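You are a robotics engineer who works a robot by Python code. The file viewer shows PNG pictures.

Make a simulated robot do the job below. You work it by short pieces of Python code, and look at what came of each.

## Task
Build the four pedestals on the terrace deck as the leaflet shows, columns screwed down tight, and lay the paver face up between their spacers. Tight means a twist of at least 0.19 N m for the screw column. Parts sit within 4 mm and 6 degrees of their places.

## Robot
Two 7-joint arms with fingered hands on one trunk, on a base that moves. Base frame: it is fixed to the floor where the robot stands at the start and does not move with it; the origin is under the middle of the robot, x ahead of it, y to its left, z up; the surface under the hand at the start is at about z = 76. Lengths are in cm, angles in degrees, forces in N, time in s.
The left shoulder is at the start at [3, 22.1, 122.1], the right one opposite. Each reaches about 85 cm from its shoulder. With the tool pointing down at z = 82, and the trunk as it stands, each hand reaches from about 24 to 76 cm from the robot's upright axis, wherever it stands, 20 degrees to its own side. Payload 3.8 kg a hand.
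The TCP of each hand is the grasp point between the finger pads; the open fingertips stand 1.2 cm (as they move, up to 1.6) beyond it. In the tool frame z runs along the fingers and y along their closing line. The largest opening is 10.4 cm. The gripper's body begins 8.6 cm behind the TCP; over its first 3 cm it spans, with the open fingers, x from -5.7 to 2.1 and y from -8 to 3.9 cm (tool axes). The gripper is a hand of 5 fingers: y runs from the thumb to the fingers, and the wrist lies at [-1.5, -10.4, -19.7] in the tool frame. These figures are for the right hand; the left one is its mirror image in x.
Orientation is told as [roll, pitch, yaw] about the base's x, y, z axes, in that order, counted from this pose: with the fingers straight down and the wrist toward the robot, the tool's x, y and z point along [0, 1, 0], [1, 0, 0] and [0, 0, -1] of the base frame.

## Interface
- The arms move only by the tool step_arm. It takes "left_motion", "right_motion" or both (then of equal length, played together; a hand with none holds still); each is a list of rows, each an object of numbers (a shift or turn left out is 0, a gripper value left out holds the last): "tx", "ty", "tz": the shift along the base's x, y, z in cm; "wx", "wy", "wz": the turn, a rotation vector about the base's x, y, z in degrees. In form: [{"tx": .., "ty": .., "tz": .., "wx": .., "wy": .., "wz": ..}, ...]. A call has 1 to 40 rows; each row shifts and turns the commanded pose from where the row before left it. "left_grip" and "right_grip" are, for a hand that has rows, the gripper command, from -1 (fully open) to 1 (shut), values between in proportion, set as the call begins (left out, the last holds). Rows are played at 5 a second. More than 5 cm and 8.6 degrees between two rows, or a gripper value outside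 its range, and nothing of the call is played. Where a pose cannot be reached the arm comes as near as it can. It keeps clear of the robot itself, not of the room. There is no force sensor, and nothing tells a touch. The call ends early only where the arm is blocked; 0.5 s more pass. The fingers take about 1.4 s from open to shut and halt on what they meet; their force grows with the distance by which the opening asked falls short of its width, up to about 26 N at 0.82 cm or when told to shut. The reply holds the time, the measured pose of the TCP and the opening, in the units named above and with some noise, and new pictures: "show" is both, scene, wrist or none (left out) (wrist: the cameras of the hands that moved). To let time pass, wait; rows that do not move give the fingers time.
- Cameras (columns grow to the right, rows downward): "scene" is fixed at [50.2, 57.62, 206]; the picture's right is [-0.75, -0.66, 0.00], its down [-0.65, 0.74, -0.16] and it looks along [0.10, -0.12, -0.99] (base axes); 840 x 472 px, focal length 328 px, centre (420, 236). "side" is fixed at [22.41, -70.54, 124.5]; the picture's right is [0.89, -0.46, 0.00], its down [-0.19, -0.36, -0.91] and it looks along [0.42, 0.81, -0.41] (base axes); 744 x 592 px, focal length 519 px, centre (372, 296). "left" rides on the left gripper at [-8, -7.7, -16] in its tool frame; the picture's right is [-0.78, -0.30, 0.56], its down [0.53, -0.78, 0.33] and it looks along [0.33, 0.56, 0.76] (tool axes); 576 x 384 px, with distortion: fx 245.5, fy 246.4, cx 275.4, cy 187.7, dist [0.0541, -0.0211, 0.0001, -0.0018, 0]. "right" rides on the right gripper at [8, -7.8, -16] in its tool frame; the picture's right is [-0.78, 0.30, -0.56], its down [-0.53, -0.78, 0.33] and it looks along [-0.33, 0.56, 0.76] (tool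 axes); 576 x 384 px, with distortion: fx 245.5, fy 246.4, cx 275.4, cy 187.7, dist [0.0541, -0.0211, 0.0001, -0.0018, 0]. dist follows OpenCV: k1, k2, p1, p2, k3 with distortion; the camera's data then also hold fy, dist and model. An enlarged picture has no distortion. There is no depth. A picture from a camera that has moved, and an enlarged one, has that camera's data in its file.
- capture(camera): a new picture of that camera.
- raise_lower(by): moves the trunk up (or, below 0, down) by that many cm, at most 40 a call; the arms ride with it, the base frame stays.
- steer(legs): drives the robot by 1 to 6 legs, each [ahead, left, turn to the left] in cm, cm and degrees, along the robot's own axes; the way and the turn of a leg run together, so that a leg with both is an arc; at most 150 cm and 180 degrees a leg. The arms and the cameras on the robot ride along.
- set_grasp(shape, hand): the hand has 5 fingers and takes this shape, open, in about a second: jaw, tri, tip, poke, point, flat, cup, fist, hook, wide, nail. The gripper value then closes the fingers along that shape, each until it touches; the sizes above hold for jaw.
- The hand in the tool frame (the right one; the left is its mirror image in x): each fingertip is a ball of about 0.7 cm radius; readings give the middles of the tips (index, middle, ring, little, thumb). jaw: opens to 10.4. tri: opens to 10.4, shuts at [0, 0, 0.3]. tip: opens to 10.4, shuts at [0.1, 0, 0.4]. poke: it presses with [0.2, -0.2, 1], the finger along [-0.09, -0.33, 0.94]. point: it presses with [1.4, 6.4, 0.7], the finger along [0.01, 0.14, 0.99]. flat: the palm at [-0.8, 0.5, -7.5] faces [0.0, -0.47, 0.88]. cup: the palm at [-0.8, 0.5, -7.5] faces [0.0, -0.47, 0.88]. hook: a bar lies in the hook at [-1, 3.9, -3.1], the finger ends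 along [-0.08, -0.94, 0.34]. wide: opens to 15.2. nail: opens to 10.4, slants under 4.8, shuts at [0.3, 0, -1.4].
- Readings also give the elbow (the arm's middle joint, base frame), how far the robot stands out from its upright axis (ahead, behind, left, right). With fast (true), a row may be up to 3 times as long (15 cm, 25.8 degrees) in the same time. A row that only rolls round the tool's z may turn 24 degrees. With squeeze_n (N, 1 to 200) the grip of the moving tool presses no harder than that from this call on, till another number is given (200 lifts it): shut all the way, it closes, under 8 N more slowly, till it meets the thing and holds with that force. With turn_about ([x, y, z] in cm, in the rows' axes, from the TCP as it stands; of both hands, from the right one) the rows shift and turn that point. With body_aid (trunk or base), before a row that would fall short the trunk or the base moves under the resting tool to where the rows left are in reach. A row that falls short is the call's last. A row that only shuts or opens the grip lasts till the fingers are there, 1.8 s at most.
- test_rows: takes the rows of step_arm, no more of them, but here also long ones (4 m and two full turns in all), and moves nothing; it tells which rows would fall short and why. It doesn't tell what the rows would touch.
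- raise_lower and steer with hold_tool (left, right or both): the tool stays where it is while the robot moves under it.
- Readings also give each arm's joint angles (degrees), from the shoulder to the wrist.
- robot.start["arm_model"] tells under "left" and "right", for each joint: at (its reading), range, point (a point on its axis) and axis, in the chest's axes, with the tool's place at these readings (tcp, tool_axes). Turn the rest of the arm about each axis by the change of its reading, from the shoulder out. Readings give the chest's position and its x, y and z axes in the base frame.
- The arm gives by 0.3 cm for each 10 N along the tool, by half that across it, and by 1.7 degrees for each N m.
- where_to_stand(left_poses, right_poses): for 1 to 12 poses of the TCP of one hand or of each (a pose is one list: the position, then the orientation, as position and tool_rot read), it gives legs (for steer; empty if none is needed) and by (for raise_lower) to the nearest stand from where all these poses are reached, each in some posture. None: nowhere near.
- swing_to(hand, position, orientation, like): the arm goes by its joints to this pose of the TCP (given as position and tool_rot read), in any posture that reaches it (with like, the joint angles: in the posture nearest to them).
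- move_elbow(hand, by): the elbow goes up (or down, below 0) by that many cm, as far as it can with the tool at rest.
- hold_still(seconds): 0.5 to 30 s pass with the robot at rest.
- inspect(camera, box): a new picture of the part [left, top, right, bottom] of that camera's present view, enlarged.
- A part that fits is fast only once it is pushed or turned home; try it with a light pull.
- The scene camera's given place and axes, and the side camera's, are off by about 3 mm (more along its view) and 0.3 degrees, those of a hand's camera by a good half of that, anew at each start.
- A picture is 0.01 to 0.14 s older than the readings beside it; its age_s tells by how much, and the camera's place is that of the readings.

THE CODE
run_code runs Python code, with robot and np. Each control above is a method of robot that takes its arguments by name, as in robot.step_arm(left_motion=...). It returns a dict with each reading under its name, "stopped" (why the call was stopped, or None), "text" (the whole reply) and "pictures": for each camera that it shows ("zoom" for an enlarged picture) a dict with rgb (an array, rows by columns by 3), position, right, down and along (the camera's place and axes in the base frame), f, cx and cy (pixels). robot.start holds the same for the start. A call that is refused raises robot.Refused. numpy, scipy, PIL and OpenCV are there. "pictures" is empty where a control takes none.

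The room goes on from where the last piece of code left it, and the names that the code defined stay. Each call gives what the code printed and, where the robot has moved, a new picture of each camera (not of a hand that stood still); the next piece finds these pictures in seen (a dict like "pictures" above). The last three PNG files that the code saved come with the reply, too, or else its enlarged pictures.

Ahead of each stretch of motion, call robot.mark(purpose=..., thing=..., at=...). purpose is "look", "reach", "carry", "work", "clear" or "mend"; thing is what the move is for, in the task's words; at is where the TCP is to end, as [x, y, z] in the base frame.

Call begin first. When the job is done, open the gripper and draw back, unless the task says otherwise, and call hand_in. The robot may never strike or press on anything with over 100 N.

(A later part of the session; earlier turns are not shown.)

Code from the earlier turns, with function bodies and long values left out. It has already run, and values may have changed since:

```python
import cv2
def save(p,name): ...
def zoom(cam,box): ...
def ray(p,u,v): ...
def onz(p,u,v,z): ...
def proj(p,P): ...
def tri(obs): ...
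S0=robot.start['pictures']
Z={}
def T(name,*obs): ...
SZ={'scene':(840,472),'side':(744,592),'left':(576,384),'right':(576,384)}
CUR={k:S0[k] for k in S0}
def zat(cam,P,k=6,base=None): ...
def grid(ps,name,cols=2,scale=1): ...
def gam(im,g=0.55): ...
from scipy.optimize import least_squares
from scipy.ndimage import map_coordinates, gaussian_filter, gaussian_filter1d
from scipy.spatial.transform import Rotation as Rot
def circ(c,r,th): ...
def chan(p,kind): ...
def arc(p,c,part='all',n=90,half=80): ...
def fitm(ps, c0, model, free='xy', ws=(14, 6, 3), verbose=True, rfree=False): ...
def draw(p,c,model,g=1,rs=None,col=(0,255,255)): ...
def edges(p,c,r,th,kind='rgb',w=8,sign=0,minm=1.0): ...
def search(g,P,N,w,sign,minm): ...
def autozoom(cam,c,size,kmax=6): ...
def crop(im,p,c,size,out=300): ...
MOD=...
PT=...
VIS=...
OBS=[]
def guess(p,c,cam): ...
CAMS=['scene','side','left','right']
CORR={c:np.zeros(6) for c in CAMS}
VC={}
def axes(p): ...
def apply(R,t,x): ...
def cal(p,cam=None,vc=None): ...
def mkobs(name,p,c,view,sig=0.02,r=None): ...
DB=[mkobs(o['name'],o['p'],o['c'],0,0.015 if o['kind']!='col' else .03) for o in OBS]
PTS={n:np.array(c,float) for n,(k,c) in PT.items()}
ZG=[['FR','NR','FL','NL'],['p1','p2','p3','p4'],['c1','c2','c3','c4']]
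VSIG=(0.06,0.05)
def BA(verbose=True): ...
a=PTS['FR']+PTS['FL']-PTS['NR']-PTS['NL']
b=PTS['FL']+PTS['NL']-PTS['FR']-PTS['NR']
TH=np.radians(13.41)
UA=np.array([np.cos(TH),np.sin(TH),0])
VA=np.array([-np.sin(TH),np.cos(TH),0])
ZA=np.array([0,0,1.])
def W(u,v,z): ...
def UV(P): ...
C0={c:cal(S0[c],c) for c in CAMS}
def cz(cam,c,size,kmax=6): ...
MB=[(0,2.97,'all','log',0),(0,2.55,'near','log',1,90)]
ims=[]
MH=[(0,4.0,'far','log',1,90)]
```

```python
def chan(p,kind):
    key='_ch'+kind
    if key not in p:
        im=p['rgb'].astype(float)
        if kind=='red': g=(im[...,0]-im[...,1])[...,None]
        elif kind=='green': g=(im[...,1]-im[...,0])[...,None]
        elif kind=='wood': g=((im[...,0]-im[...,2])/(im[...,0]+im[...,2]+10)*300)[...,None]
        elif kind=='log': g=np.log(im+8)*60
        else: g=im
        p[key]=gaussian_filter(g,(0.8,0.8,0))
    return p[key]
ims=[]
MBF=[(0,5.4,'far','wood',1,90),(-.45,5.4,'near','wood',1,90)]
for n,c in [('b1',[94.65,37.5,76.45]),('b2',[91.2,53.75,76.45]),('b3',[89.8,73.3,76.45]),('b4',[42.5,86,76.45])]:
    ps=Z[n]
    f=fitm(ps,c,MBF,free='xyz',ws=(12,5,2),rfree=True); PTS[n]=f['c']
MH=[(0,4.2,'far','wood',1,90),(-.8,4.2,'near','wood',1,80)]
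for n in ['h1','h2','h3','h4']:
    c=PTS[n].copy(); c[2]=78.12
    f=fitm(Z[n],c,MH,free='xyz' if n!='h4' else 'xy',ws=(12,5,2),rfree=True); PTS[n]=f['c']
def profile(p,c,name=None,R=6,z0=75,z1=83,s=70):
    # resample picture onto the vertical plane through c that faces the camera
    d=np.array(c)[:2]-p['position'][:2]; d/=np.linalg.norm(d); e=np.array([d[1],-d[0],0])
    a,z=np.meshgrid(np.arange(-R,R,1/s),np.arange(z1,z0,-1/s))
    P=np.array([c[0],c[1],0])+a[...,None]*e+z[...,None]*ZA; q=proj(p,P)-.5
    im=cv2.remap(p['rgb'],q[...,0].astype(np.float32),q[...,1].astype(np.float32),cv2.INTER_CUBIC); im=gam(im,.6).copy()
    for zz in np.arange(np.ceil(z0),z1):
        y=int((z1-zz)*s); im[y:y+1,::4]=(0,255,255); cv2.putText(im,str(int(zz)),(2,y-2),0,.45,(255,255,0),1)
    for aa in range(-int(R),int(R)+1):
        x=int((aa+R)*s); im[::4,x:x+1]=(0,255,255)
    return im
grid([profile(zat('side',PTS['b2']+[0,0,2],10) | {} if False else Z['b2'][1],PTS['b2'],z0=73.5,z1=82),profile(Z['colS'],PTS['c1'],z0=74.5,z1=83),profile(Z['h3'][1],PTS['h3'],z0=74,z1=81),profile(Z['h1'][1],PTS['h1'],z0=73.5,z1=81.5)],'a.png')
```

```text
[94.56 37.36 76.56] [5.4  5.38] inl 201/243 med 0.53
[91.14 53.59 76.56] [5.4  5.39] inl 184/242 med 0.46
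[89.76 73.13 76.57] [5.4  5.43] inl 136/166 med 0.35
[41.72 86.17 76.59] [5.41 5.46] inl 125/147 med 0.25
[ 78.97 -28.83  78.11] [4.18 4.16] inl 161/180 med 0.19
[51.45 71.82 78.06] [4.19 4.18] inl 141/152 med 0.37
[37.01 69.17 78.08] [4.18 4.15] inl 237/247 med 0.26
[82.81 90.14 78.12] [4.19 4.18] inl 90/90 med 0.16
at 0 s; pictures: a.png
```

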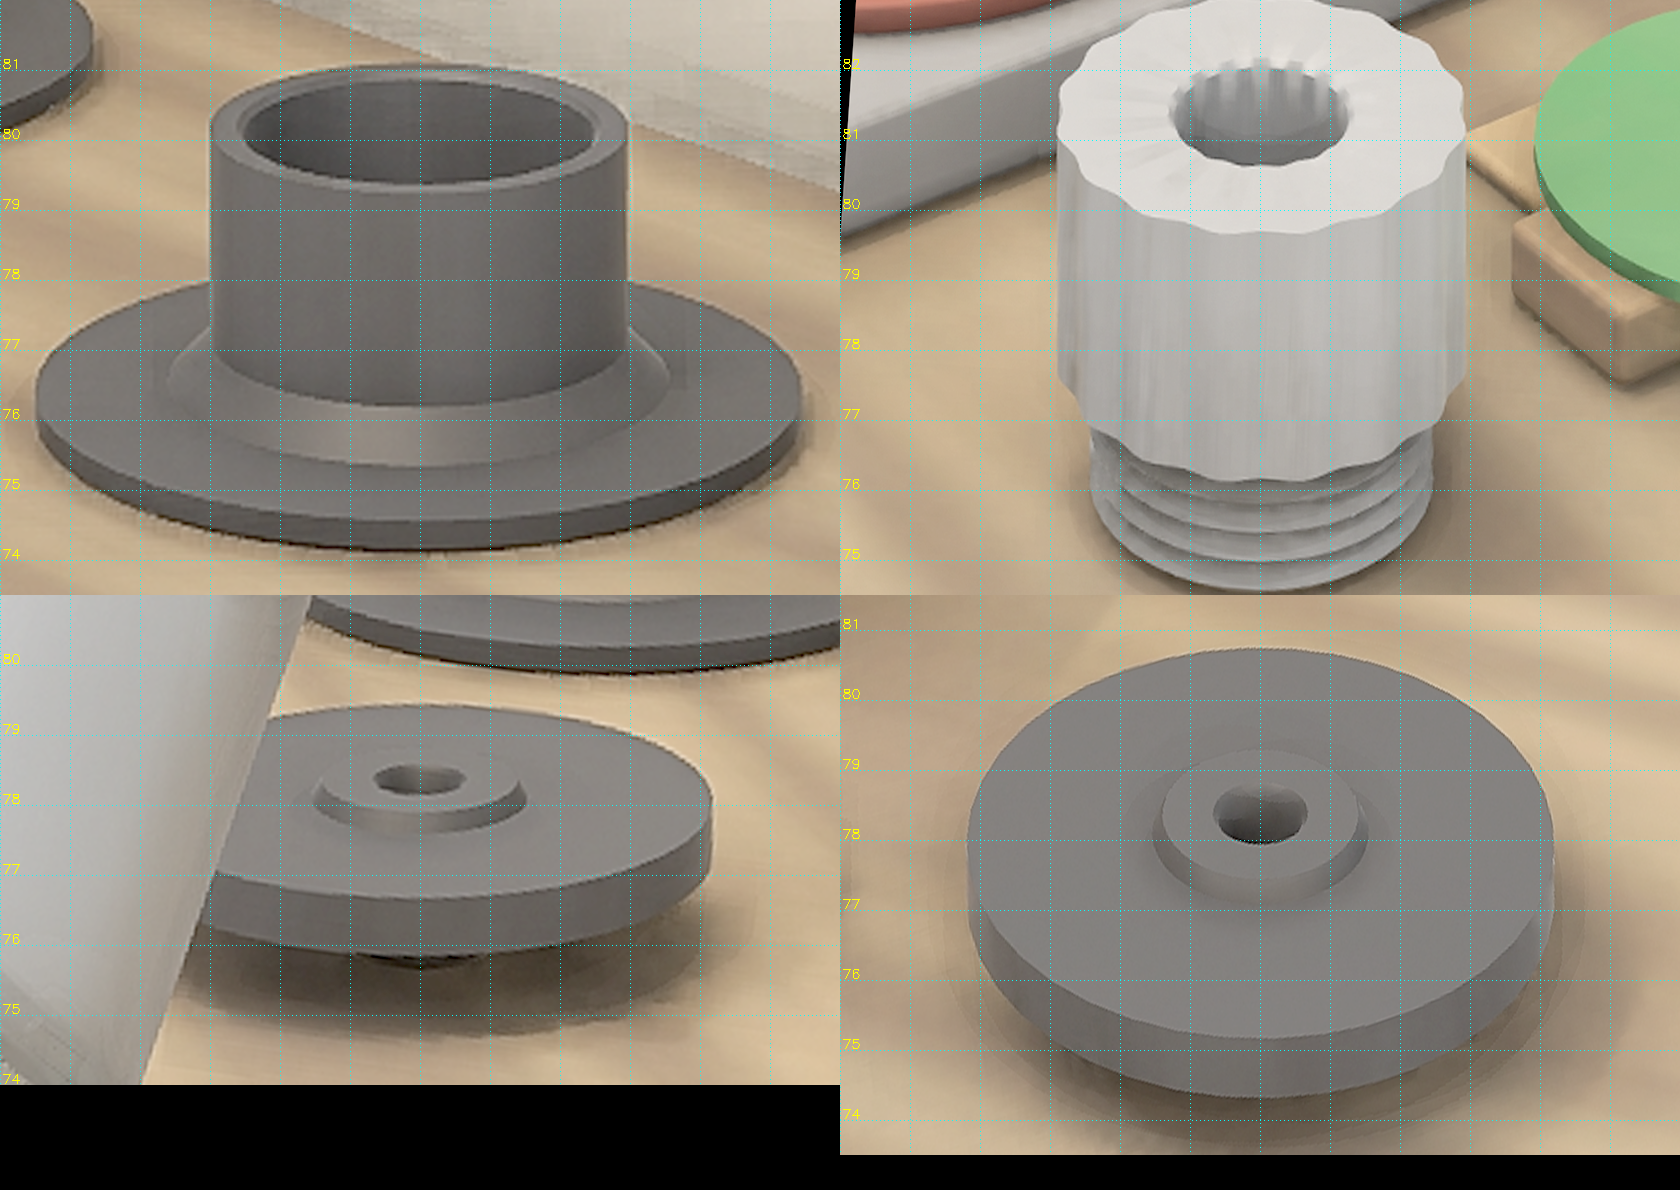

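```python
def TT(name,*obs):
    X,e=tri([(Z[k] if isinstance(k,str) else k,u,v) for k,u,v in obs]); print(name,'uv',UV(X),np.array(e)); return X
Z['lf']=cal(zoom('side',[200,130,340,270]),'side')
TT('leaf top right',('lf',589,108),('t2',151,299))
TT('leaf bottom right',('lf',415,543),('t2',282,371))
TT('leaf bottom left',('lf',130,405),(C0['scene'],343,372))
PV=[TT('paver near right',('s2',297,149),('t1',354,151)),TT('paver near left',('s3',344,470),('t1',244,353)),TT('paver far left',('s3',699,332),('t1',26,246))]
print('paver bottom',[ (z,proj(Z['s2'],[PV[0][0],PV[0][1],z])) for z in (79.6,79.8,80)])
for nm,a,b in [('x1',('s1',599,101),('t1',298,358)),('x3',('s2',61,148),('t1',356,249)),('x4',('s2',192,215),('t1',384,195))]: PTS[nm]=TT(nm,a,b)
TT('deck NR',(C0['side'],274,363),('t2',623,172))
print('table',[UV(onz(C0['scene'],u,v,76.1)) for u,v in [(249,331),(413,423),(425,37),(570,106)]])
print('floor/wall',[UV(onz(C0['scene'],u,v,0)) for u,v in [(283,373),(480,465),(455,50),(485,5)]])
def ortho(p,u0,u1,v0,v1,z,s=20):
    uu,vv=np.meshgrid(np.arange(u1,u0,-1/s),np.arange(v1,v0,-1/s),indexing='ij')
    q=proj(p,uu[...,None]*UA+vv[...,None]*VA+z*ZA)-.5
    return cv2.remap(p['rgb'],q[...,0].astype(np.float32),q[...,1].astype(np.float32),cv2.INTER_CUBIC)
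pc=cz('scene',W(67.7,-25,79),36); Z['xs']=pc
grid([ortho(pc,62,74,-42,-8,79.1,45)],'a.png',1)
grid([cz('side',W(75,-24,78),24),cz('right',W(75,-24,78),30),cz('left',W(80,-12,78),30),cz('side',W(70,50,82),30)],'b.png')
```

```text
leaf top right uv [ 88.39  44.04 102.5 ] [0.04 0.04]
leaf bottom right uv [73.42 44.21 76.58] [0.09 0.09]
leaf bottom left uv [73.21 85.73 76.69] [0.05 0.05]
paver near right uv [ 73.19 -38.57  81.47] [0.1 0.1]
paver near left uv [73.24 -8.94 81.55] [0.21 0.21]
paver far left uv [102.76  -8.87  81.55] [0.07 0.07]
paver bottom [(79.6, array([293.64, 180.93])), (79.8, array([294.21, 177.46])), (80, array([294.77, 173.99]))]
x1 uv [ 67.55 -12.62  79.09] [0. 0.]
x3 uv [ 67.56 -28.63  79.1 ] [0.06 0.06]
x4 uv [ 67.58 -36.66  79.08] [0.01 0.01]
deck NR uv [43.08 -4.1  77.77] [0.1 0.1]
table [array([112.68,  89.84,  76.1 ]), array([41.42, 89.39, 76.1 ]), array([111.6 , -53.72,  76.1 ]), array([ 41.3 , -53.47,  76.1 ])]
floor/wall [array([111.06, 127.52,  -0.  ]), array([-15.31, 117.52,   0.  ]), array([ 117.17, -111.76,    0.  ]), array([ 114.37, -153.65,   -0.  ])]
at 0 s; pictures: a.png, b.png
```

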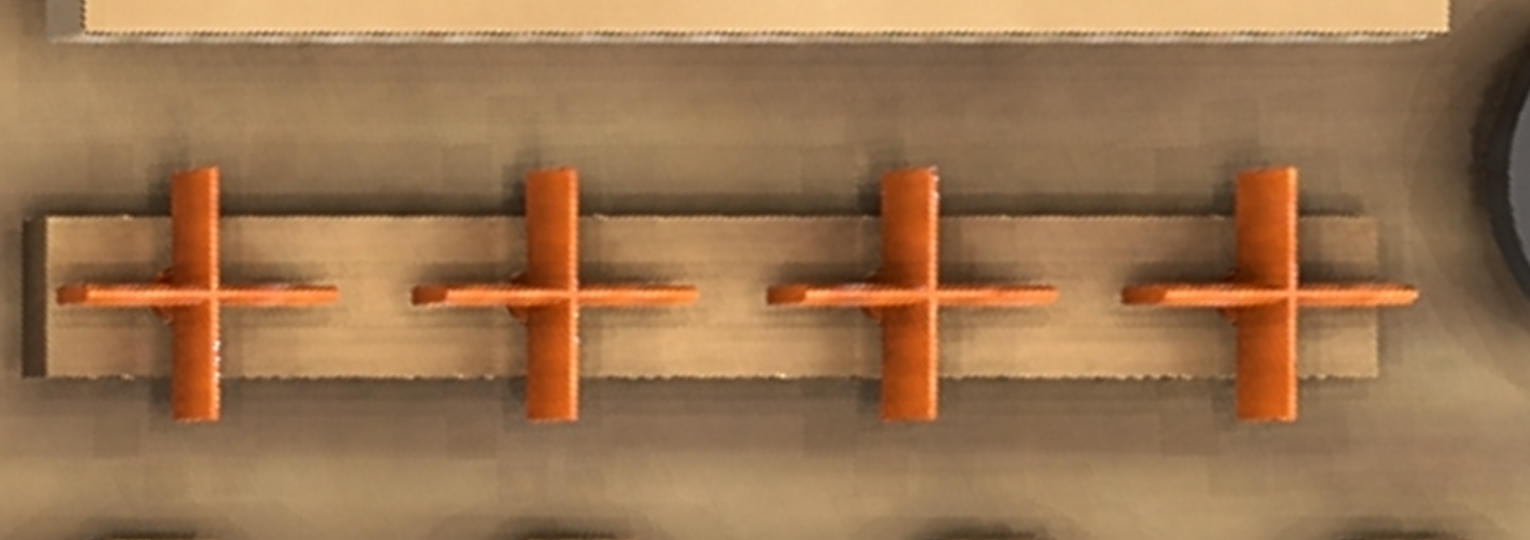

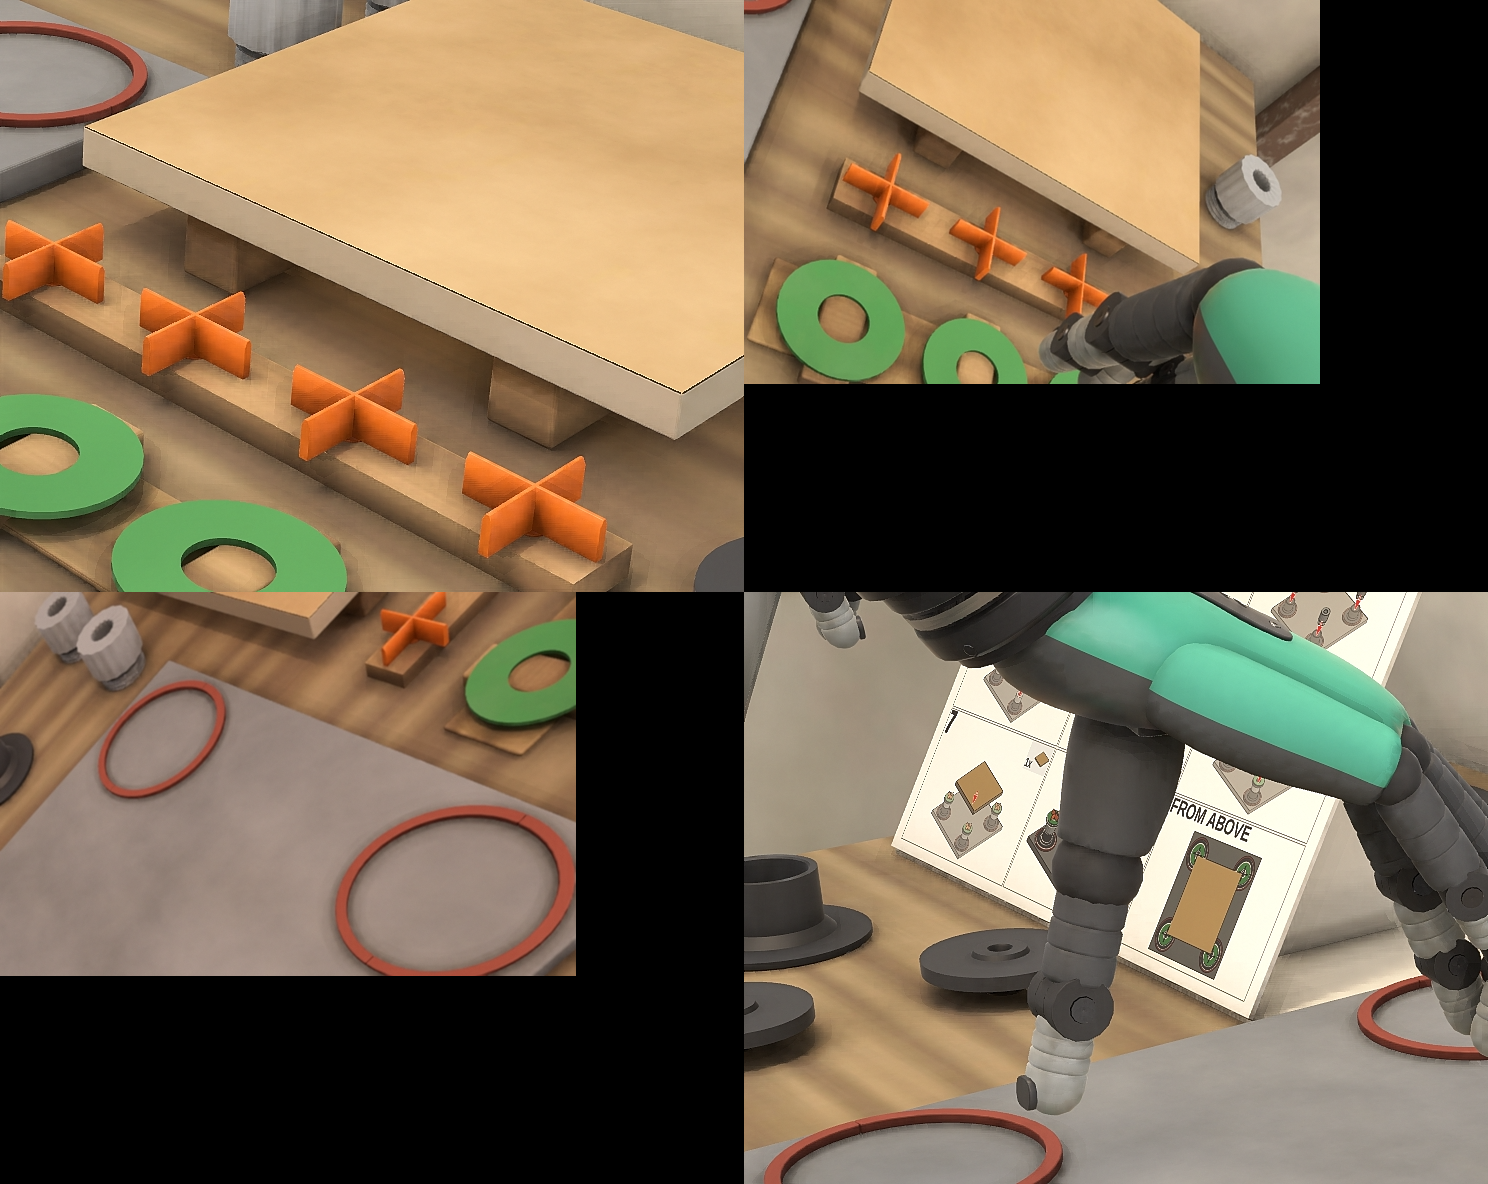

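```python
p=cal(zoom('side',[270,175,350,265]),'side'); Z['lb']=p; 
for u,v in [(440,492),(500,475),(560,460),(420,545)]: print(UV(onz(Z['lf'],u,v,76.3)))
print('leg',[UV(onz(C0['side'],u,v,0)) for u,v in [(177,458),(194,452)]])
p2=cal(zoom('scene',[200,330,560,472]),'scene'); Z['fl']=p2
p3=cal(zoom('side',[90,180,330,480]),'side')
grid([p,p2,p3,cz('left',W(88,44,90),50)],'a.png')
```

```text
[80.72 52.76 76.3 ]
[85.96 53.23 76.3 ]
[91.18 53.34 76.3 ]
[73.96 44.33 76.3 ]
leg [array([46.51, 78.55,  0.  ]), array([52.27, 77.66, -0.  ])]
at 0 s; pictures: a.png
```

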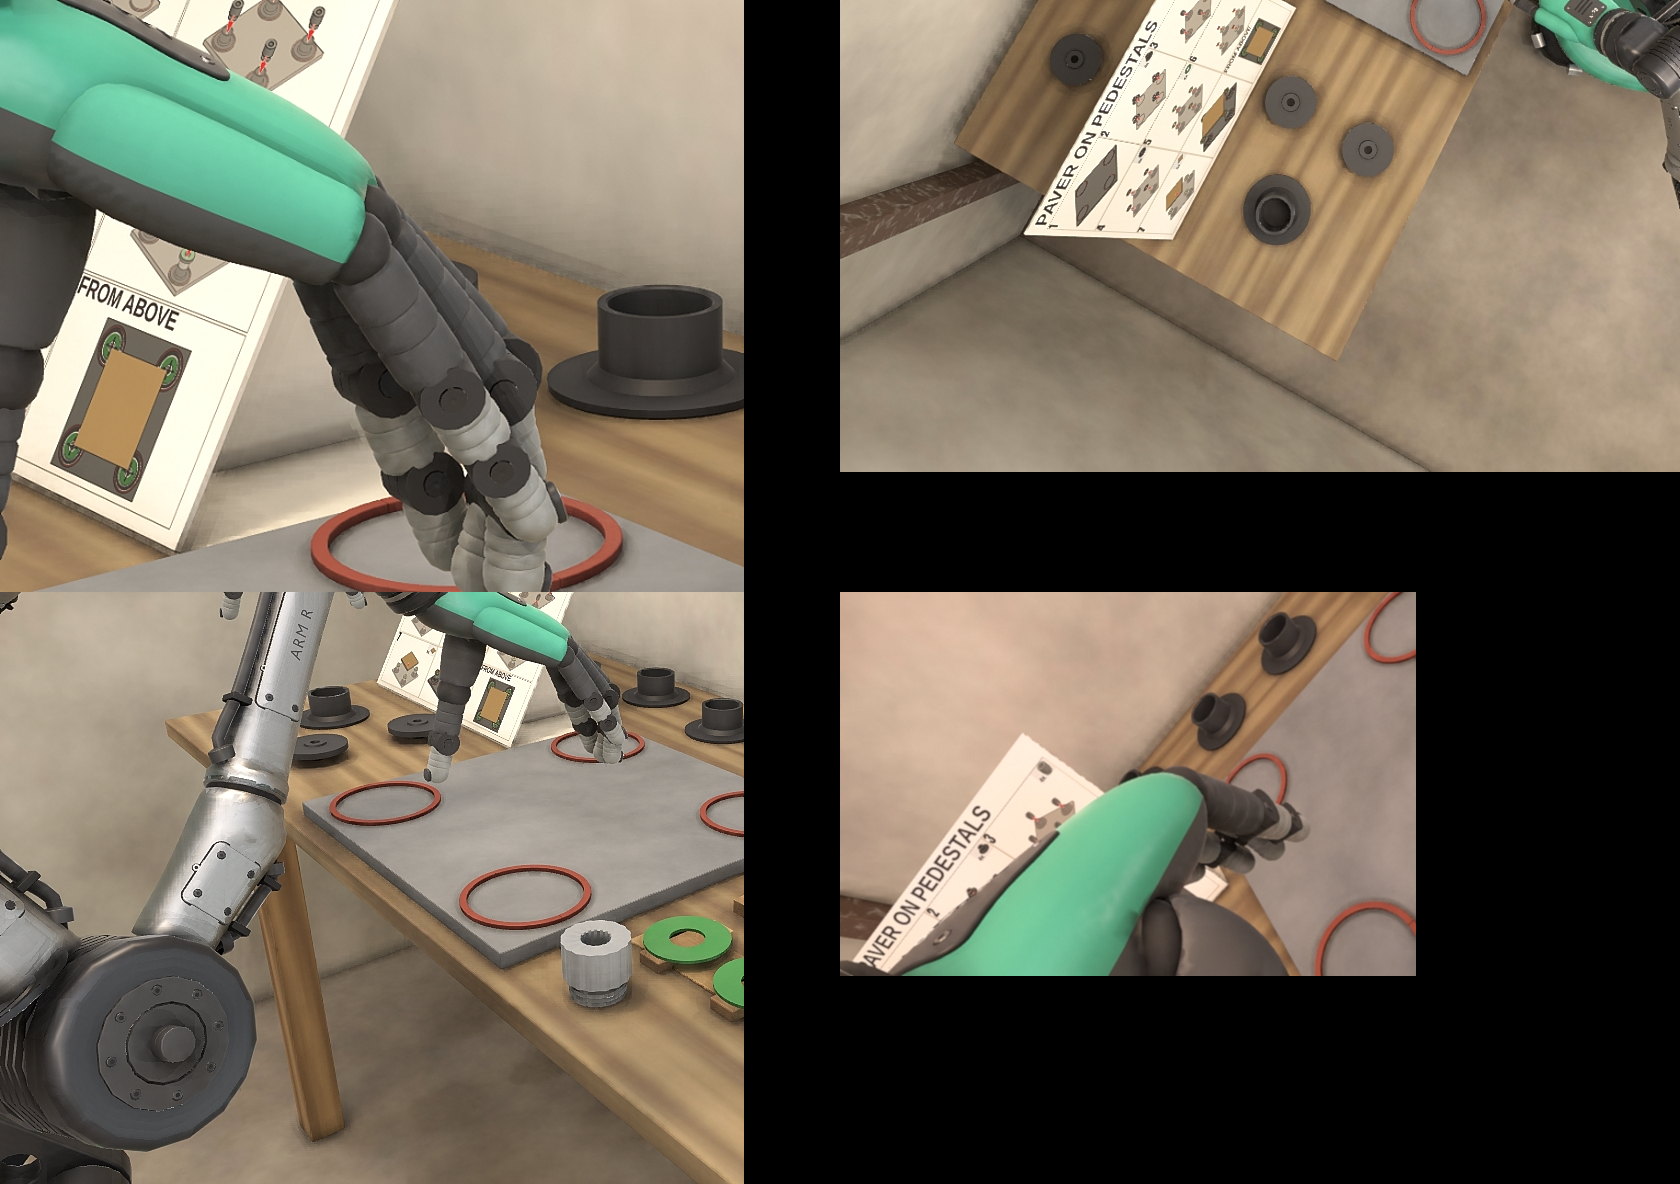

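```python
print('wall',[UV(onz(Z['fl'],u,v,0)) for u,v in [(185,235),(590,471)]])
R0=np.array([[0,1,0],[1,0,0],[0,0,-1.]]).T
def RPY(r): return Rot.from_euler('xyz',r,degrees=True).as_matrix()@R0
def toRPY(R): return Rot.from_matrix(R@R0.T).as_euler('xyz',degrees=True)
def Rz(a): return Rot.from_euler('z',a,degrees=True).as_matrix()
def Rax(ax,a): return Rot.from_rotvec(np.radians(a)*np.asarray(ax,float)/np.linalg.norm(ax)).as_matrix()
THD=np.degrees(TH)
def ORI(yaw=0,pitch=0,lean=0):
    # yaw from the table's u axis; pitch>0: fingers point forward; lean: about the closing line (>0: wrist to tool +x)
    return Rz(THD+yaw)@Rax([0,1,0],-pitch)@Rax([1,0,0],-lean)@R0
AM=robot.start['arm_model']
def _rot(ax,a):
    K=np.array([[0,-ax[2],ax[1]],[ax[2],0,-ax[0]],[-ax[1],ax[0],0]]); return np.eye(3)+np.sin(a)*K+(1-np.cos(a))*K@K
AMX={h:dict(at=np.array(AM[h]['at']),pt=np.array(AM[h]['point']),ax=np.array(AM[h]['axis'])/np.linalg.norm(AM[h]['axis'],axis=1)[:,None],tcp=np.array(AM[h]['tcp']),R=np.array(AM[h]['tool_axes']).T,rng=np.array(AM[h]['range'])) for h in('left','right')}
def FK(h,q,ch):
    m=AMX[h]; R=ch[1].copy(); t=ch[0].copy(); P=[];A=[]
    for i in range(7):
        P.append(R@m['pt'][i]+t); A.append(R@m['ax'][i]); Ri=_rot(m['ax'][i],np.radians(q[i]-m['at'][i]))
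        t=t+R@(m['pt'][i]-Ri@m['pt'][i]); R=R@Ri
    return R@m['tcp']+t,R@m['R'],np.array(P),np.array(A)
ST={}; LOG=[]
def upd(r):
    for k,v in r.items():
        if k not in('pictures','text','arm_model'): ST[k]=v
    for c,p in r.get('pictures',{}).items():
        if c in CAMS: CUR[c]=p
    LOG.append({k:v for k,v in r.items() if k not in('pictures','text','arm_model')})
upd(robot.start)
def chest(): return np.array(ST['chest position'],float),np.array(ST['chest axes'],float).T
def meas(h): return np.array(ST[h+'_position'],float),RPY(ST[h+'_tool_rot'])
CMD={h:meas(h) for h in('left','right')}
for h in CMD:
    t,R,P,A=FK(h,ST[h+'_joint angles'],chest()); print(h,t,toRPY(R),P[3],R.T@(P[5]-t),np.linalg.norm(P[3]-P[1]),np.linalg.norm(P[5]-P[3]),R.T@A[6])
    CMD[h]=(t,RPY([0,0,0]))
def path(start,wps,v=4.0,w=7.5,blend=3.0,n=None):
    # wps: list of (pos,R); a smooth path through them, eased at both ends
    Ps=[np.array(start[0],float)]+[np.array(p,float) for p,_ in wps]; Rs=[start[1]]
    for _,R in wps: Rs.append(Rs[-1] if R is None else R)
    dP=[Ps[i+1]-Ps[i] for i in range(len(wps))]; dR=[Rot.from_matrix(Rs[i+1]@Rs[i].T).as_rotvec() for i in range(len(wps))]
    vs=v if np.ndim(v) else [v]*len(wps)
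    L=np.array([max(np.linalg.norm(a)/vv,np.degrees(np.linalg.norm(b))/w,1e-3) for a,b,vv in zip(dP,dR,vs)]); S=np.r_[0,np.cumsum(L)]
    def at(s):
        s=min(max(s,0),S[-1]); i=min(np.searchsorted(S,s,side='right')-1,len(L)-1); f=(s-S[i])/L[i]
        return Ps[i]+f*dP[i],Rot.from_rotvec(f*dR[i]).as_matrix()@Rs[i]
    N=n or max(1,int(np.ceil(S[-1]+(1.0 if S[-1]>1 else 0))))
    wt=np.ones(N); 
    if N>2: wt[0]=wt[-1]=.5
    ss=np.cumsum(wt)/wt.sum()*S[-1]; out=[at(s) for s in ss]
    if blend and N>3:
        Q=np.array([Ps[0]]+[o[0] for o in out]); Q2=Q.copy(); Q2[2:-2]=.2*Q[1:-3]+.6*Q[2:-2]+.2*Q[3:-1]
        out=[(Q2[i+1],o[1]) for i,o in enumerate(out)]
    return out
def torows(start,poses):
    rows=[];p,R=start
    for p2,R2 in poses:
        d=p2-p; w=np.degrees(Rot.from_matrix(R2@R.T).as_rotvec())
        rows.append(dict(zip(('tx','ty','tz','wx','wy','wz'),[round(float(a),4) for a in np.r_[d,w]]))); p,R=p2,R2
    return rows
def rep(hs=('left','right')):
    for h in hs:
        p,R=meas(h); e=UV(p-CMD[h][0]); a=np.degrees(Rot.from_matrix(R@CMD[h][1].T).as_rotvec())
        print(h,'uv',UV(p),'err',e,'rot',UV(a),'open',ST[h+'_opening'],'elb',UV(ST[h+'_elbow']),'q',ST[h+'_joint angles'])
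def body():
    x,y,hd=ST['robot x, y, heading']; c,A=chest(); print('base uv',UV([x,y,0])[:2],'head',round(hd-THD,2),'chest',UV(c),'bow',round(np.degrees(np.arcsin(-A[2,0])),1),ST['trunk travel left (down, up)'],ST['stands out'],'t',ST['clock'])
def plan(left=None,right=None,**kw):
    pl={h:path(CMD[h],wp,**kw) for h,wp in(('left',left),('right',right)) if wp is not None}
    N=max(len(x) for x in pl.values())
    if len(pl)>1: pl={h:path(CMD[h],wp,**{**kw,'n':N}) for h,wp in(('left',left),('right',right))}
    return pl
def test(pl):
    r=robot.test_rows(**{h+'_motion':torows(CMD[h],ps)[:40] for h,ps in pl.items()}); print([l for l in r['text'].split('\n') if 'fingertips' not in l]); return 'every row is in reach' in r['text']
def play(pl,lg=None,rg=None,quiet=False,**kw):
    N=len(next(iter(pl.values())))
    for i in range(0,N,40):
        a={h+'_motion':torows(CMD[h],ps[i:i+40]) for h,ps in pl.items()}
        if lg is not None: a['left_grip']=lg
        if rg is not None: a['right_grip']=rg
        r=robot.step_arm(**a,**kw); upd(r)
        for h,ps in pl.items(): CMD[h]=ps[i:i+40][-1]
        extra=[k for k in r if k not in robot.start and k not in('pictures',)]
        if r['stopped'] or extra:
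            print('STOPPED',r['stopped'],{k:r[k] for k in extra})
            if r['stopped'] or any('short' in k for k in extra):
                rep(pl.keys())
                for h in pl: CMD[h]=meas(h)
                raise RuntimeError('move ended early')
    if not quiet: rep(pl.keys())
    return r
def sync():
    for h in CMD: CMD[h]=meas(h)
def mark(purpose,thing,at): robot.mark(purpose=purpose,thing=thing,at=[round(float(a),1) for a in at])
pl=plan(left=[([60,14,92],RPY([0,0,0]))],right=[([62,-12,92],RPY([0,0,0]))]); test(pl)
```

```text
wall [array([113.78, 127.3 ,   0.  ]), array([ -3.09, 127.86,   0.  ])]
left [ 33.62  35.38 103.74] [-0.12  0.15 -0.16] [  0.32  41.57 100.29] [  1.51 -10.45 -19.72] 29.358231828950114 32.932257955743836 [ 0.  -0.6 -0.8]
right [42.83 -3.97 99.38] [ 0.05  0.01 -0.03] [ 16.6  -23.05  96.16] [ -1.51 -10.44 -19.73] 29.345706958175032 32.93410231043622 [0.  0.6 0.8]
['every row is in reach']
at 0 s; pictures: scene, side
```

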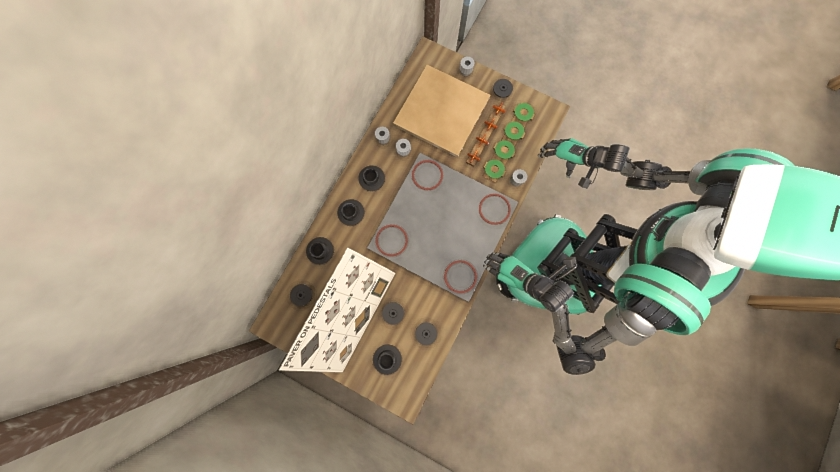

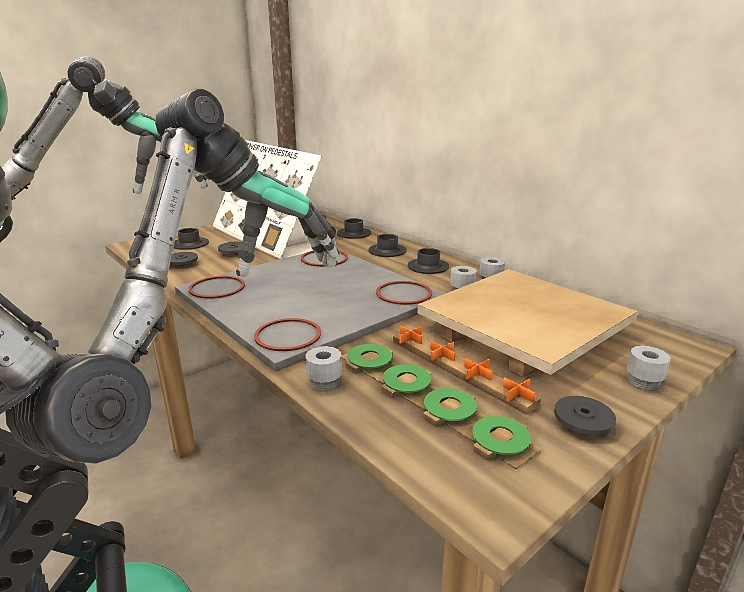

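```python
pl=plan(left=[([62,14,92],RPY([0,0,0]))],right=[([64,-14,92],RPY([0,0,0]))])
mark('reach','pedestal bases',PTS['b1']+[0,0,2.4])
play(pl)
for h in('right','left'):
    r=robot.set_grasp(shape='tri',hand=h); upd(r); print(ST[h+'_fingertips'])
r=robot.raise_lower(by=-20,hold_tool='both'); upd(r); print(r['text']); rep(); body()
```

```text
STOPPED None {"left joints allow a turn about the tool's z of": [90.0, -90.0], "right joints allow a turn about the tool's z of": [80.0, -80.0]}
left uv [63.45 -0.81 91.83] err [-0.1  -0.05 -0.17] rot [0.07 0.29 0.  ] open 10.37 elb [ 29.63  23.3  101.79] q [44.7, 17.9, -31.5, 84.1, 17.8, -78.5, 28.1]
right uv [ 59.08 -28.58  92.01] err [ 0.07 -0.12  0.01] rot [ 0.22  0.05 -0.  ] open 10.36 elb [ 17.37 -31.89 102.43] q [45.7, 12.0, -25.8, 77.7, 13.3, -77.1, 22.4]
[[0.83, 5.81, 0.26], [-0.85, 5.86, 0.4], [-2.51, -0.78, -5.05], [-3.62, -0.82, -5.44], [0.02, -5.83, 0.18]]
[[-0.8, 5.73, 0.24], [0.9, 5.87, 0.39], [2.45, -0.83, -5.0], [3.6, -0.83, -5.48], [-0.04, -5.95, 0.19]]
clock: 8.2
left_position: [61.95, 14.05, 92.18]
left_tool_rot: [0.0, 0.2, -0.1]
left_opening: 10.22
left_shape: tri
left_fingertips: [[-0.8, 5.73, 0.24], [0.9, 5.87, 0.39], [2.5, -0.65, -5.51], [3.73, -0.83, -6.01], [-0.08, -6.08, 0.22]]
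left_joint angles: [76.2, 15.8, -23.0, 102.7, 24.0, -114.0, 27.9]
left_elbow: [35.5, 29.05, 86.63]
right_position: [63.97, -14.13, 92.15]
right_tool_rot: [0.1, -0.1, 0.0]
right_opening: 10.2
right_shape: tri
right_fingertips: [[0.83, 5.81, 0.26], [-0.85, 5.86, 0.4], [-2.46, -0.68, -5.46], [-3.61, -0.82, -6.07], [0.04, -6.08, 0.2]]
right_joint angles: [76.4, 10.9, -19.6, 97.7, 17.9, -112.6, 22.4]
right_elbow: [36.22, -26.95, 86.32]
trunk travel left (down, up): [-9.5, 36.1]
robot x, y, heading: [-0.17, 0.4, 0.0]
stands out: [71.6, 31.6, 35.8, 33.1]
chest position: [6.66, 0.07, 100.91]
chest axes: [[0.9435, 0.0, -0.3313], [0.0, 1.0, 0.0], [0.3313, 0.0, 0.9435]]
left uv [63.52 -0.7  92.18] err [-0.04  0.06  0.18] rot [ 0.05  0.19 -0.1 ] open 10.22 elb [41.27 20.02 86.63] q [76.2, 15.8, -23.0, 102.7, 24.0, -114.0, 27.9]
right uv [ 58.95 -28.58  92.15] err [-0.06 -0.12  0.15] rot [ 0.07 -0.12  0.  ] open 10.2 elb [ 28.98 -34.62  86.32] q [76.4, 10.9, -19.6, 97.7, 17.9, -112.6, 22.4]
base uv [-0.07  0.43] head -13.41 chest [  6.49  -1.48 100.91] bow 19.3 [-9.5, 36.1] [71.6, 31.6, 35.8, 33.1] t 8.2
at 8 s; pictures: scene, right, left, side
```

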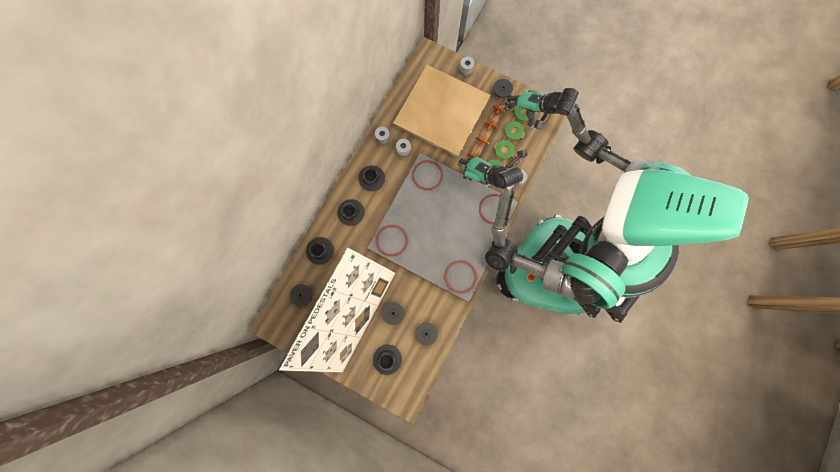

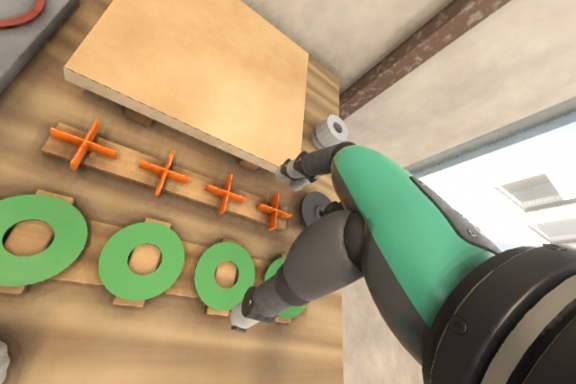

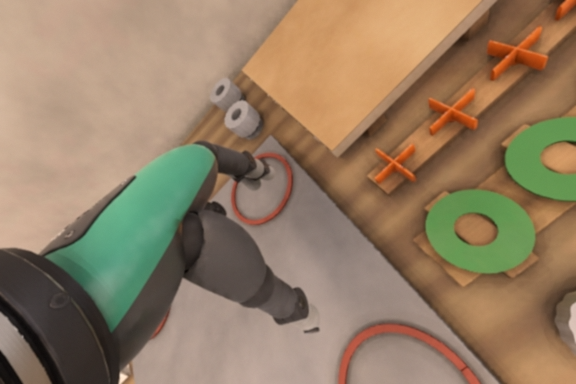

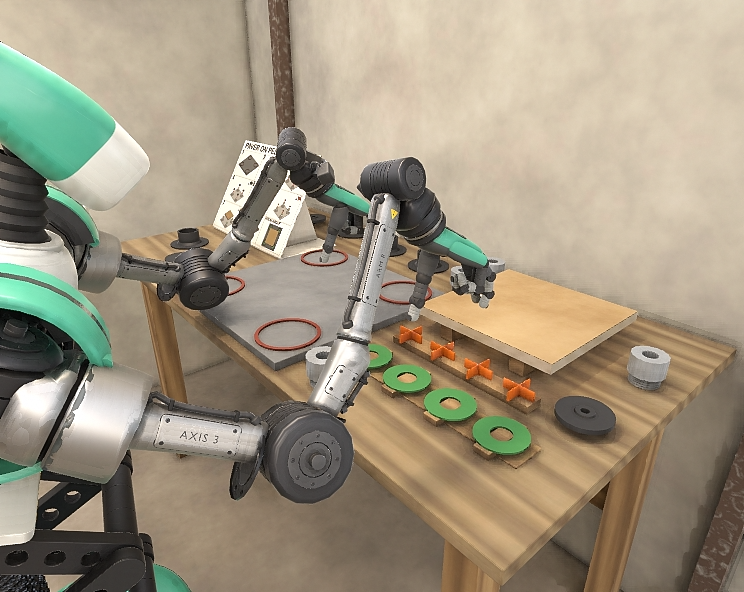

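```python
Z['r5']=cal(zoom('scene',[480,170,700,330]),'scene'); Z['r6']=cal(zoom('side',[0,340,330,592]),'side'); Z['lw']=cal(zoom('side',[260,170,380,270]),'side'); Z['lw2']=cz('left',W(85,50,85),40)
grid([Z['r5'],Z['r6'],Z['lw'],Z['lw2']],'a.png')
print(r.keys())
```

```text
dict_keys(['stopped', 'text', 'clock', 'left_position', 'left_tool_rot', 'left_opening', 'left_shape', 'left_fingertips', 'left_joint angles', 'left_elbow', 'right_position', 'right_tool_rot', 'right_opening', 'right_shape', 'right_fingertips', 'right_joint angles', 'right_elbow', 'trunk travel left (down, up)', 'robot x, y, heading', 'stands out', 'chest position', 'chest axes', 'pictures'])
at 8 s; pictures: a.png
```

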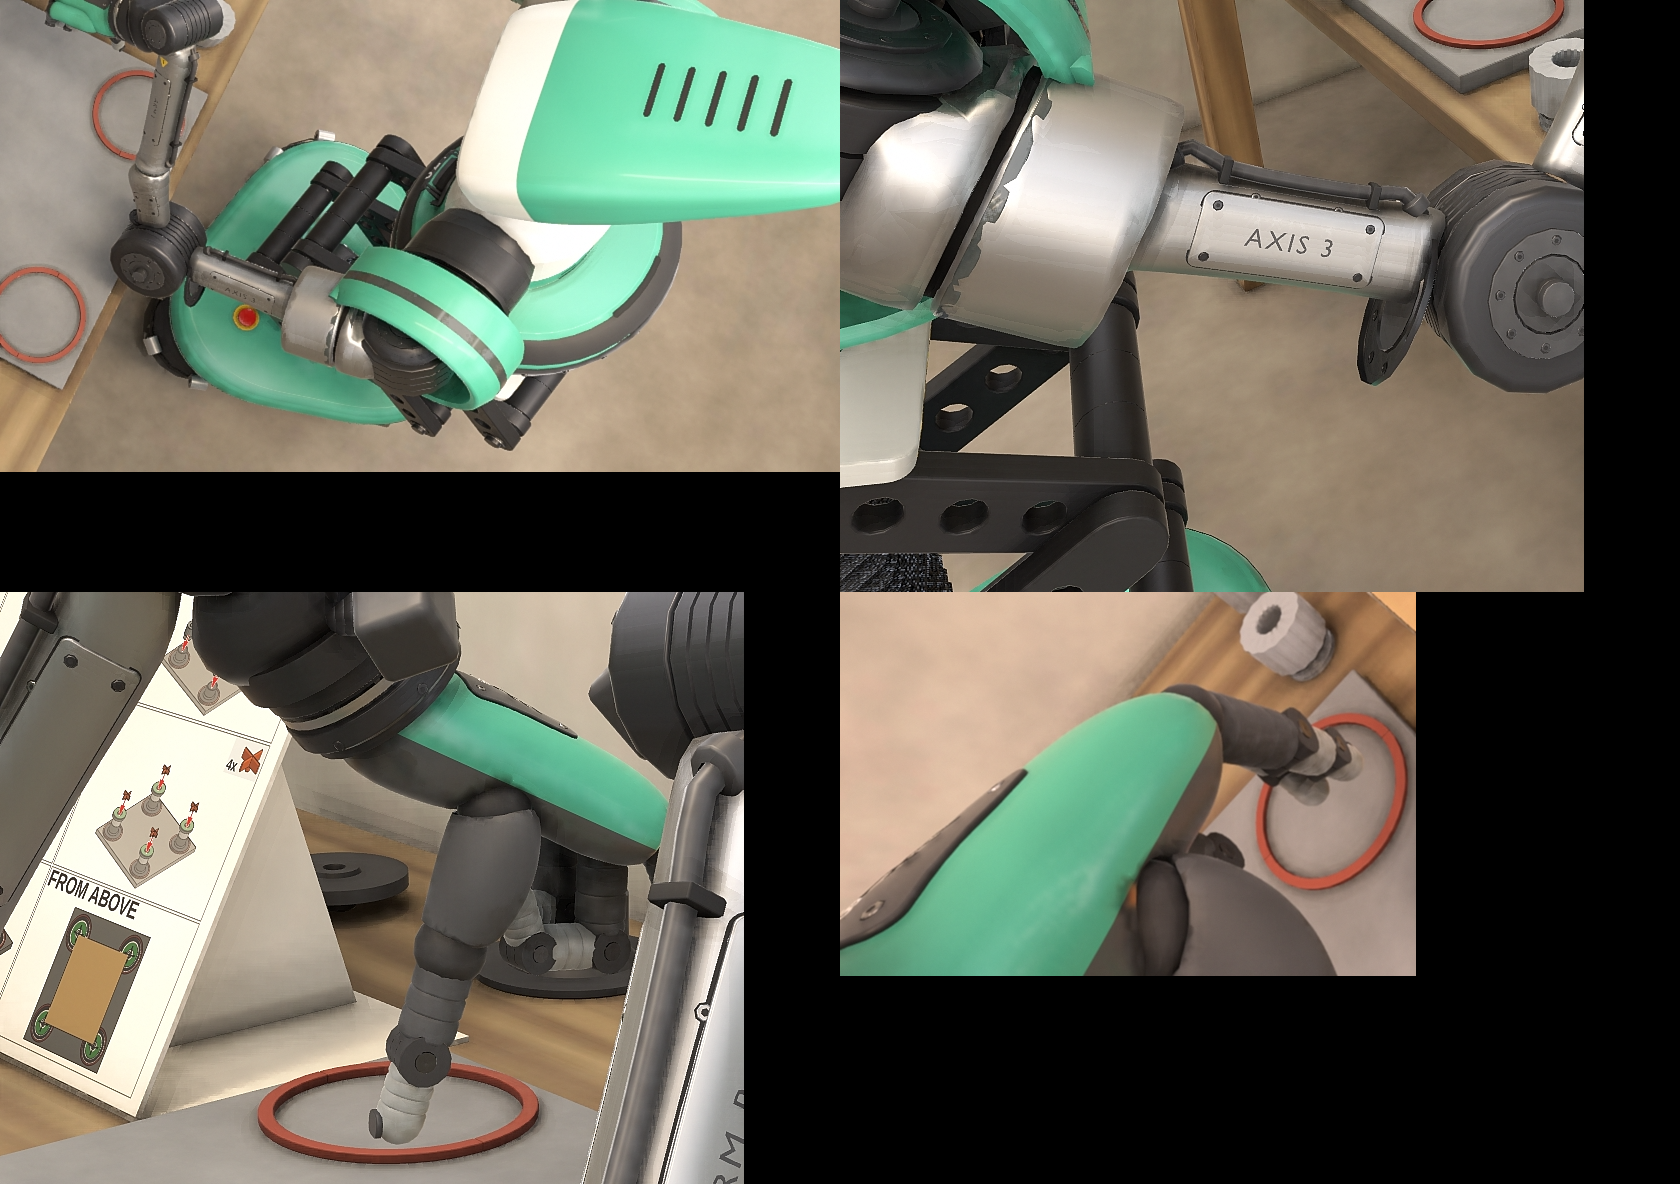

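```python
X,e=tri([(Z['r5'],402,141),(Z['r6'],290,530)]); print('pivot',X,e)
print('wedge foot',UV(onz(Z['lw'],355,409,76.5)),'plate',UV(onz(Z['lw'],466,445,76.5)))
o,d=ray(Z['lw'],283,165); print('wedge upper',UV(o+d*(53-UV(o)[1])/(d@VA)))
# trunk rim seen from above: intersect with heights
for z in (80,85,90): print(z,[onz(Z['r5'],u,v,z) for u,v in [(393,235),(410,190),(455,143),(682,240),(640,335),(560,372)]])
VIEW=[1]
MOD['pad']=[(0,4.0,'far','green',-1,95),(0,1.63,'near','green',1,95)]
MOD['ring']=[(0,6.29,'far','red',-1,100),(0,5.59,'near','red',1,100)]
MOD['col']=[(0,2.92,'far','rgb',-1,95),(0,1.27,'near','rgb',1,80)]
KIND={n:k for n,(k,c) in PT.items()}
def addviews(spec,show=None):
    ims=[]; VIEW[0]+=1
    for cam,names in spec.items():
        for n in names.split():
            kind=KIND[n]; sz=dict(ring=16,pad=11,col=9,base=14,head=12)[kind]
            p=cz(cam,PTS[n],sz)
            try: f=fitm([p],PTS[n],MOD[kind],ws=(10,5,2.5),rfree=False,verbose=False)
            except Exception as e: print(n,cam,'none'); continue
            ok=f['n']>35 and f['med']<1.0
            print(n,cam,UV(f['c']-PTS[n])[:2],f['n'],f['N'],round(f['med'],2),ok)
            if ok: DB.append(mkobs(n,p,f['c'],VIEW[0],0.02 if kind in('ring','pad') else .035))
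            ims.append(crop(draw(p,f['c'],MOD[kind]),p,f['c'],sz,220))
    if show: grid(ims,show,6)
addviews(dict(right='p1 p2 p3 c4',left='p1 p2 c2 c3 FR NR'),'a.png')
BA()
for n in('FR','NR','FL','NL','p1'): print(n,UV(PTS[n]))
for h in('left','right'):
    p,R=meas(h); print(h,R.T@(np.array(CUR[h]['position'])-p),CMD[h][1].T@(np.array(CUR[h]['position'])-CMD[h][0]),VC[h,VIEW[0]])
```

```text
pivot [ 15.97 -12.83  64.6 ] [np.float64(0.07506430277039278), np.float64(0.07506430277038918)]
wedge foot [91.27 52.04 76.5 ] plate [92.07 43.63 76.5 ]
wedge upper [88.33 53.   89.42]
80 [array([12.93,  5.7 , 80.  ]), array([14.85, -0.58, 80.  ]), array([14.15, -9.63, 80.  ]), array([-15.96, -18.77,  80.  ]), array([-18.9 ,  -4.93,  80.  ]), array([-13.87,   5.74,  80.  ])]
85 [array([14.41,  7.75, 85.  ]), array([16.25,  1.72, 85.  ]), array([15.58, -6.97, 85.  ]), array([-13.34, -15.75,  85.  ]), array([-16.16,  -2.46,  85.  ]), array([-11.33,   7.79,  85.  ])]
90 [array([15.88,  9.8 , 90.  ]), array([17.65,  4.02, 90.  ]), array([17.01, -4.31, 90.  ]), array([-10.72, -12.73,  90.  ]), array([-13.42,   0.01,  90.  ]), array([-8.79,  9.84, 90.  ])]
p1 right none
p2 right none
p3 right none
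c4 right [ 0.2  -0.24] 66 90 0.62 True
p1 left none
p2 left none
c2 left none
c3 left none
FR left none
NR left none
scene [-0.14 -0.03  0.08 -0.01 -0.17 -0.5 ] sd [0.07 0.08 0.08 0.22 0.19 0.35]
side [ 0.21 -0.17  0.    0.17 -0.17  0.1 ] sd [0.03 0.08 0.04 0.19 0.17 0.31]
left [0.01 0.06 0.09 0.07 0.03 0.05] sd [0.08 0.08 0.08 0.12 0.12 0.17]
right [-0.15 -0.2  -0.   -0.09  0.03 -0.11] sd [0.09 0.08 0.08 0.13 0.12 0.16]
rms 0.008 bad []
pt sd [0.21 0.14 0.21]
FR [80.77  2.96 78.25]
NR [50.29  2.98 78.25]
FL [80.77 33.44 78.25]
NL [50.3  33.45 78.26]
p1 [ 57.54 -12.52  77.5 ]
Traceback (most recent call last):
  File "code21", line 28, in <module>
    p,R=meas(h); print(h,R.T@(np.array(CUR[h]['position'])-p),CMD[h][1].T@(np.array(CUR[h]['position'])-CMD[h][0]),VC[h,VIEW[0]])
                                                                                                                   ~~^^^^^^^^^^^
KeyError: ('left', 2)
at 8 s; pictures: a.png
```

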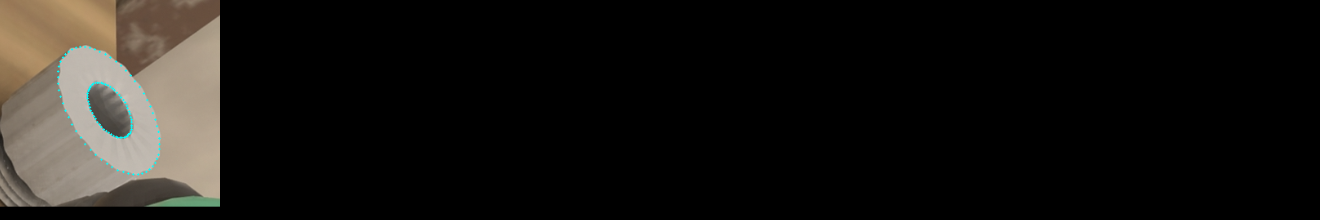

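```python
def fresh(cams=CAMS):
    for c in cams: CUR[c]=robot.capture(camera=c)['pictures'][c]
fresh(); DB=[o for o in DB if o['view']==0]
addviews(dict(right='p1 p2 p3 c4',left='p1 p2 c2 c3 FR NR'),'a.png')
BA()
for n in('FR','NR','FL','NL','p1'): print(n,UV(PTS[n]))
for h in('left','right'):
    p,R=meas(h); print(h,R.T@(np.array(CUR[h]['position'])-p),CMD[h][1].T@(np.array(CUR[h]['position'])-CMD[h][0]),VC[h,VIEW[0]])
    print(np.array2string((R.T@axes(CUR[h])).T,precision=4))
```

```text
p1 right [-0.04  0.05] 67 67 0.14 True
p2 right [-0.05  0.02] 90 90 0.17 True
p3 right [-0.05 -0.01] 77 80 0.23 True
c4 right [ 0.1  -0.11] 64 90 0.56 True
p1 left [0.01 0.05] 90 90 0.15 True
p2 left [-0.01  0.03] 53 53 0.19 True
c2 left [0.09 0.02] 65 90 0.44 True
c3 left [0.14 0.  ] 71 90 0.41 True
FR left [0.08 0.05] 79 79 0.11 True
NR left [-0.    0.07] 39 39 0.17 True
scene [-0.14 -0.04  0.08  0.06 -0.2  -0.36] sd [0.07 0.08 0.07 0.2  0.18 0.23]
side [ 0.21 -0.17  0.    0.12 -0.24  0.24] sd [0.03 0.07 0.04 0.16 0.15 0.19]
left [-0.01  0.06  0.06  0.08  0.01  0.05] sd [0.07 0.06 0.07 0.12 0.12 0.16]
right [-0.13 -0.19  0.01 -0.1   0.01 -0.09] sd [0.08 0.07 0.07 0.12 0.12 0.16]
rms 0.008 bad []
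pt sd [0.15 0.13 0.16]
FR [80.7   2.97 78.35]
NR [50.27  2.99 78.34]
FL [80.7  33.4  78.34]
NL [50.28 33.41 78.35]
p1 [ 57.51 -12.48  77.59]
left [ -8.01  -7.73 -15.91] [ -7.95  -7.74 -16.12] [-0.02  0.01 -0.02  0.01  0.01  0.  ]
[[-0.777  -0.2943  0.5565]
 [ 0.5341 -0.7762  0.3352]
 [ 0.3333  0.5577  0.7602]]
right [  8.21  -7.67 -16.11] [  8.05  -7.73 -16.26] [-0.01 -0.03 -0.   -0.03  0.    0.04]
[[-0.7746  0.2954 -0.5592]
 [-0.5359 -0.7762  0.3323]
 [-0.3359  0.5571  0.7595]]
at 8 s; pictures: a.png
```

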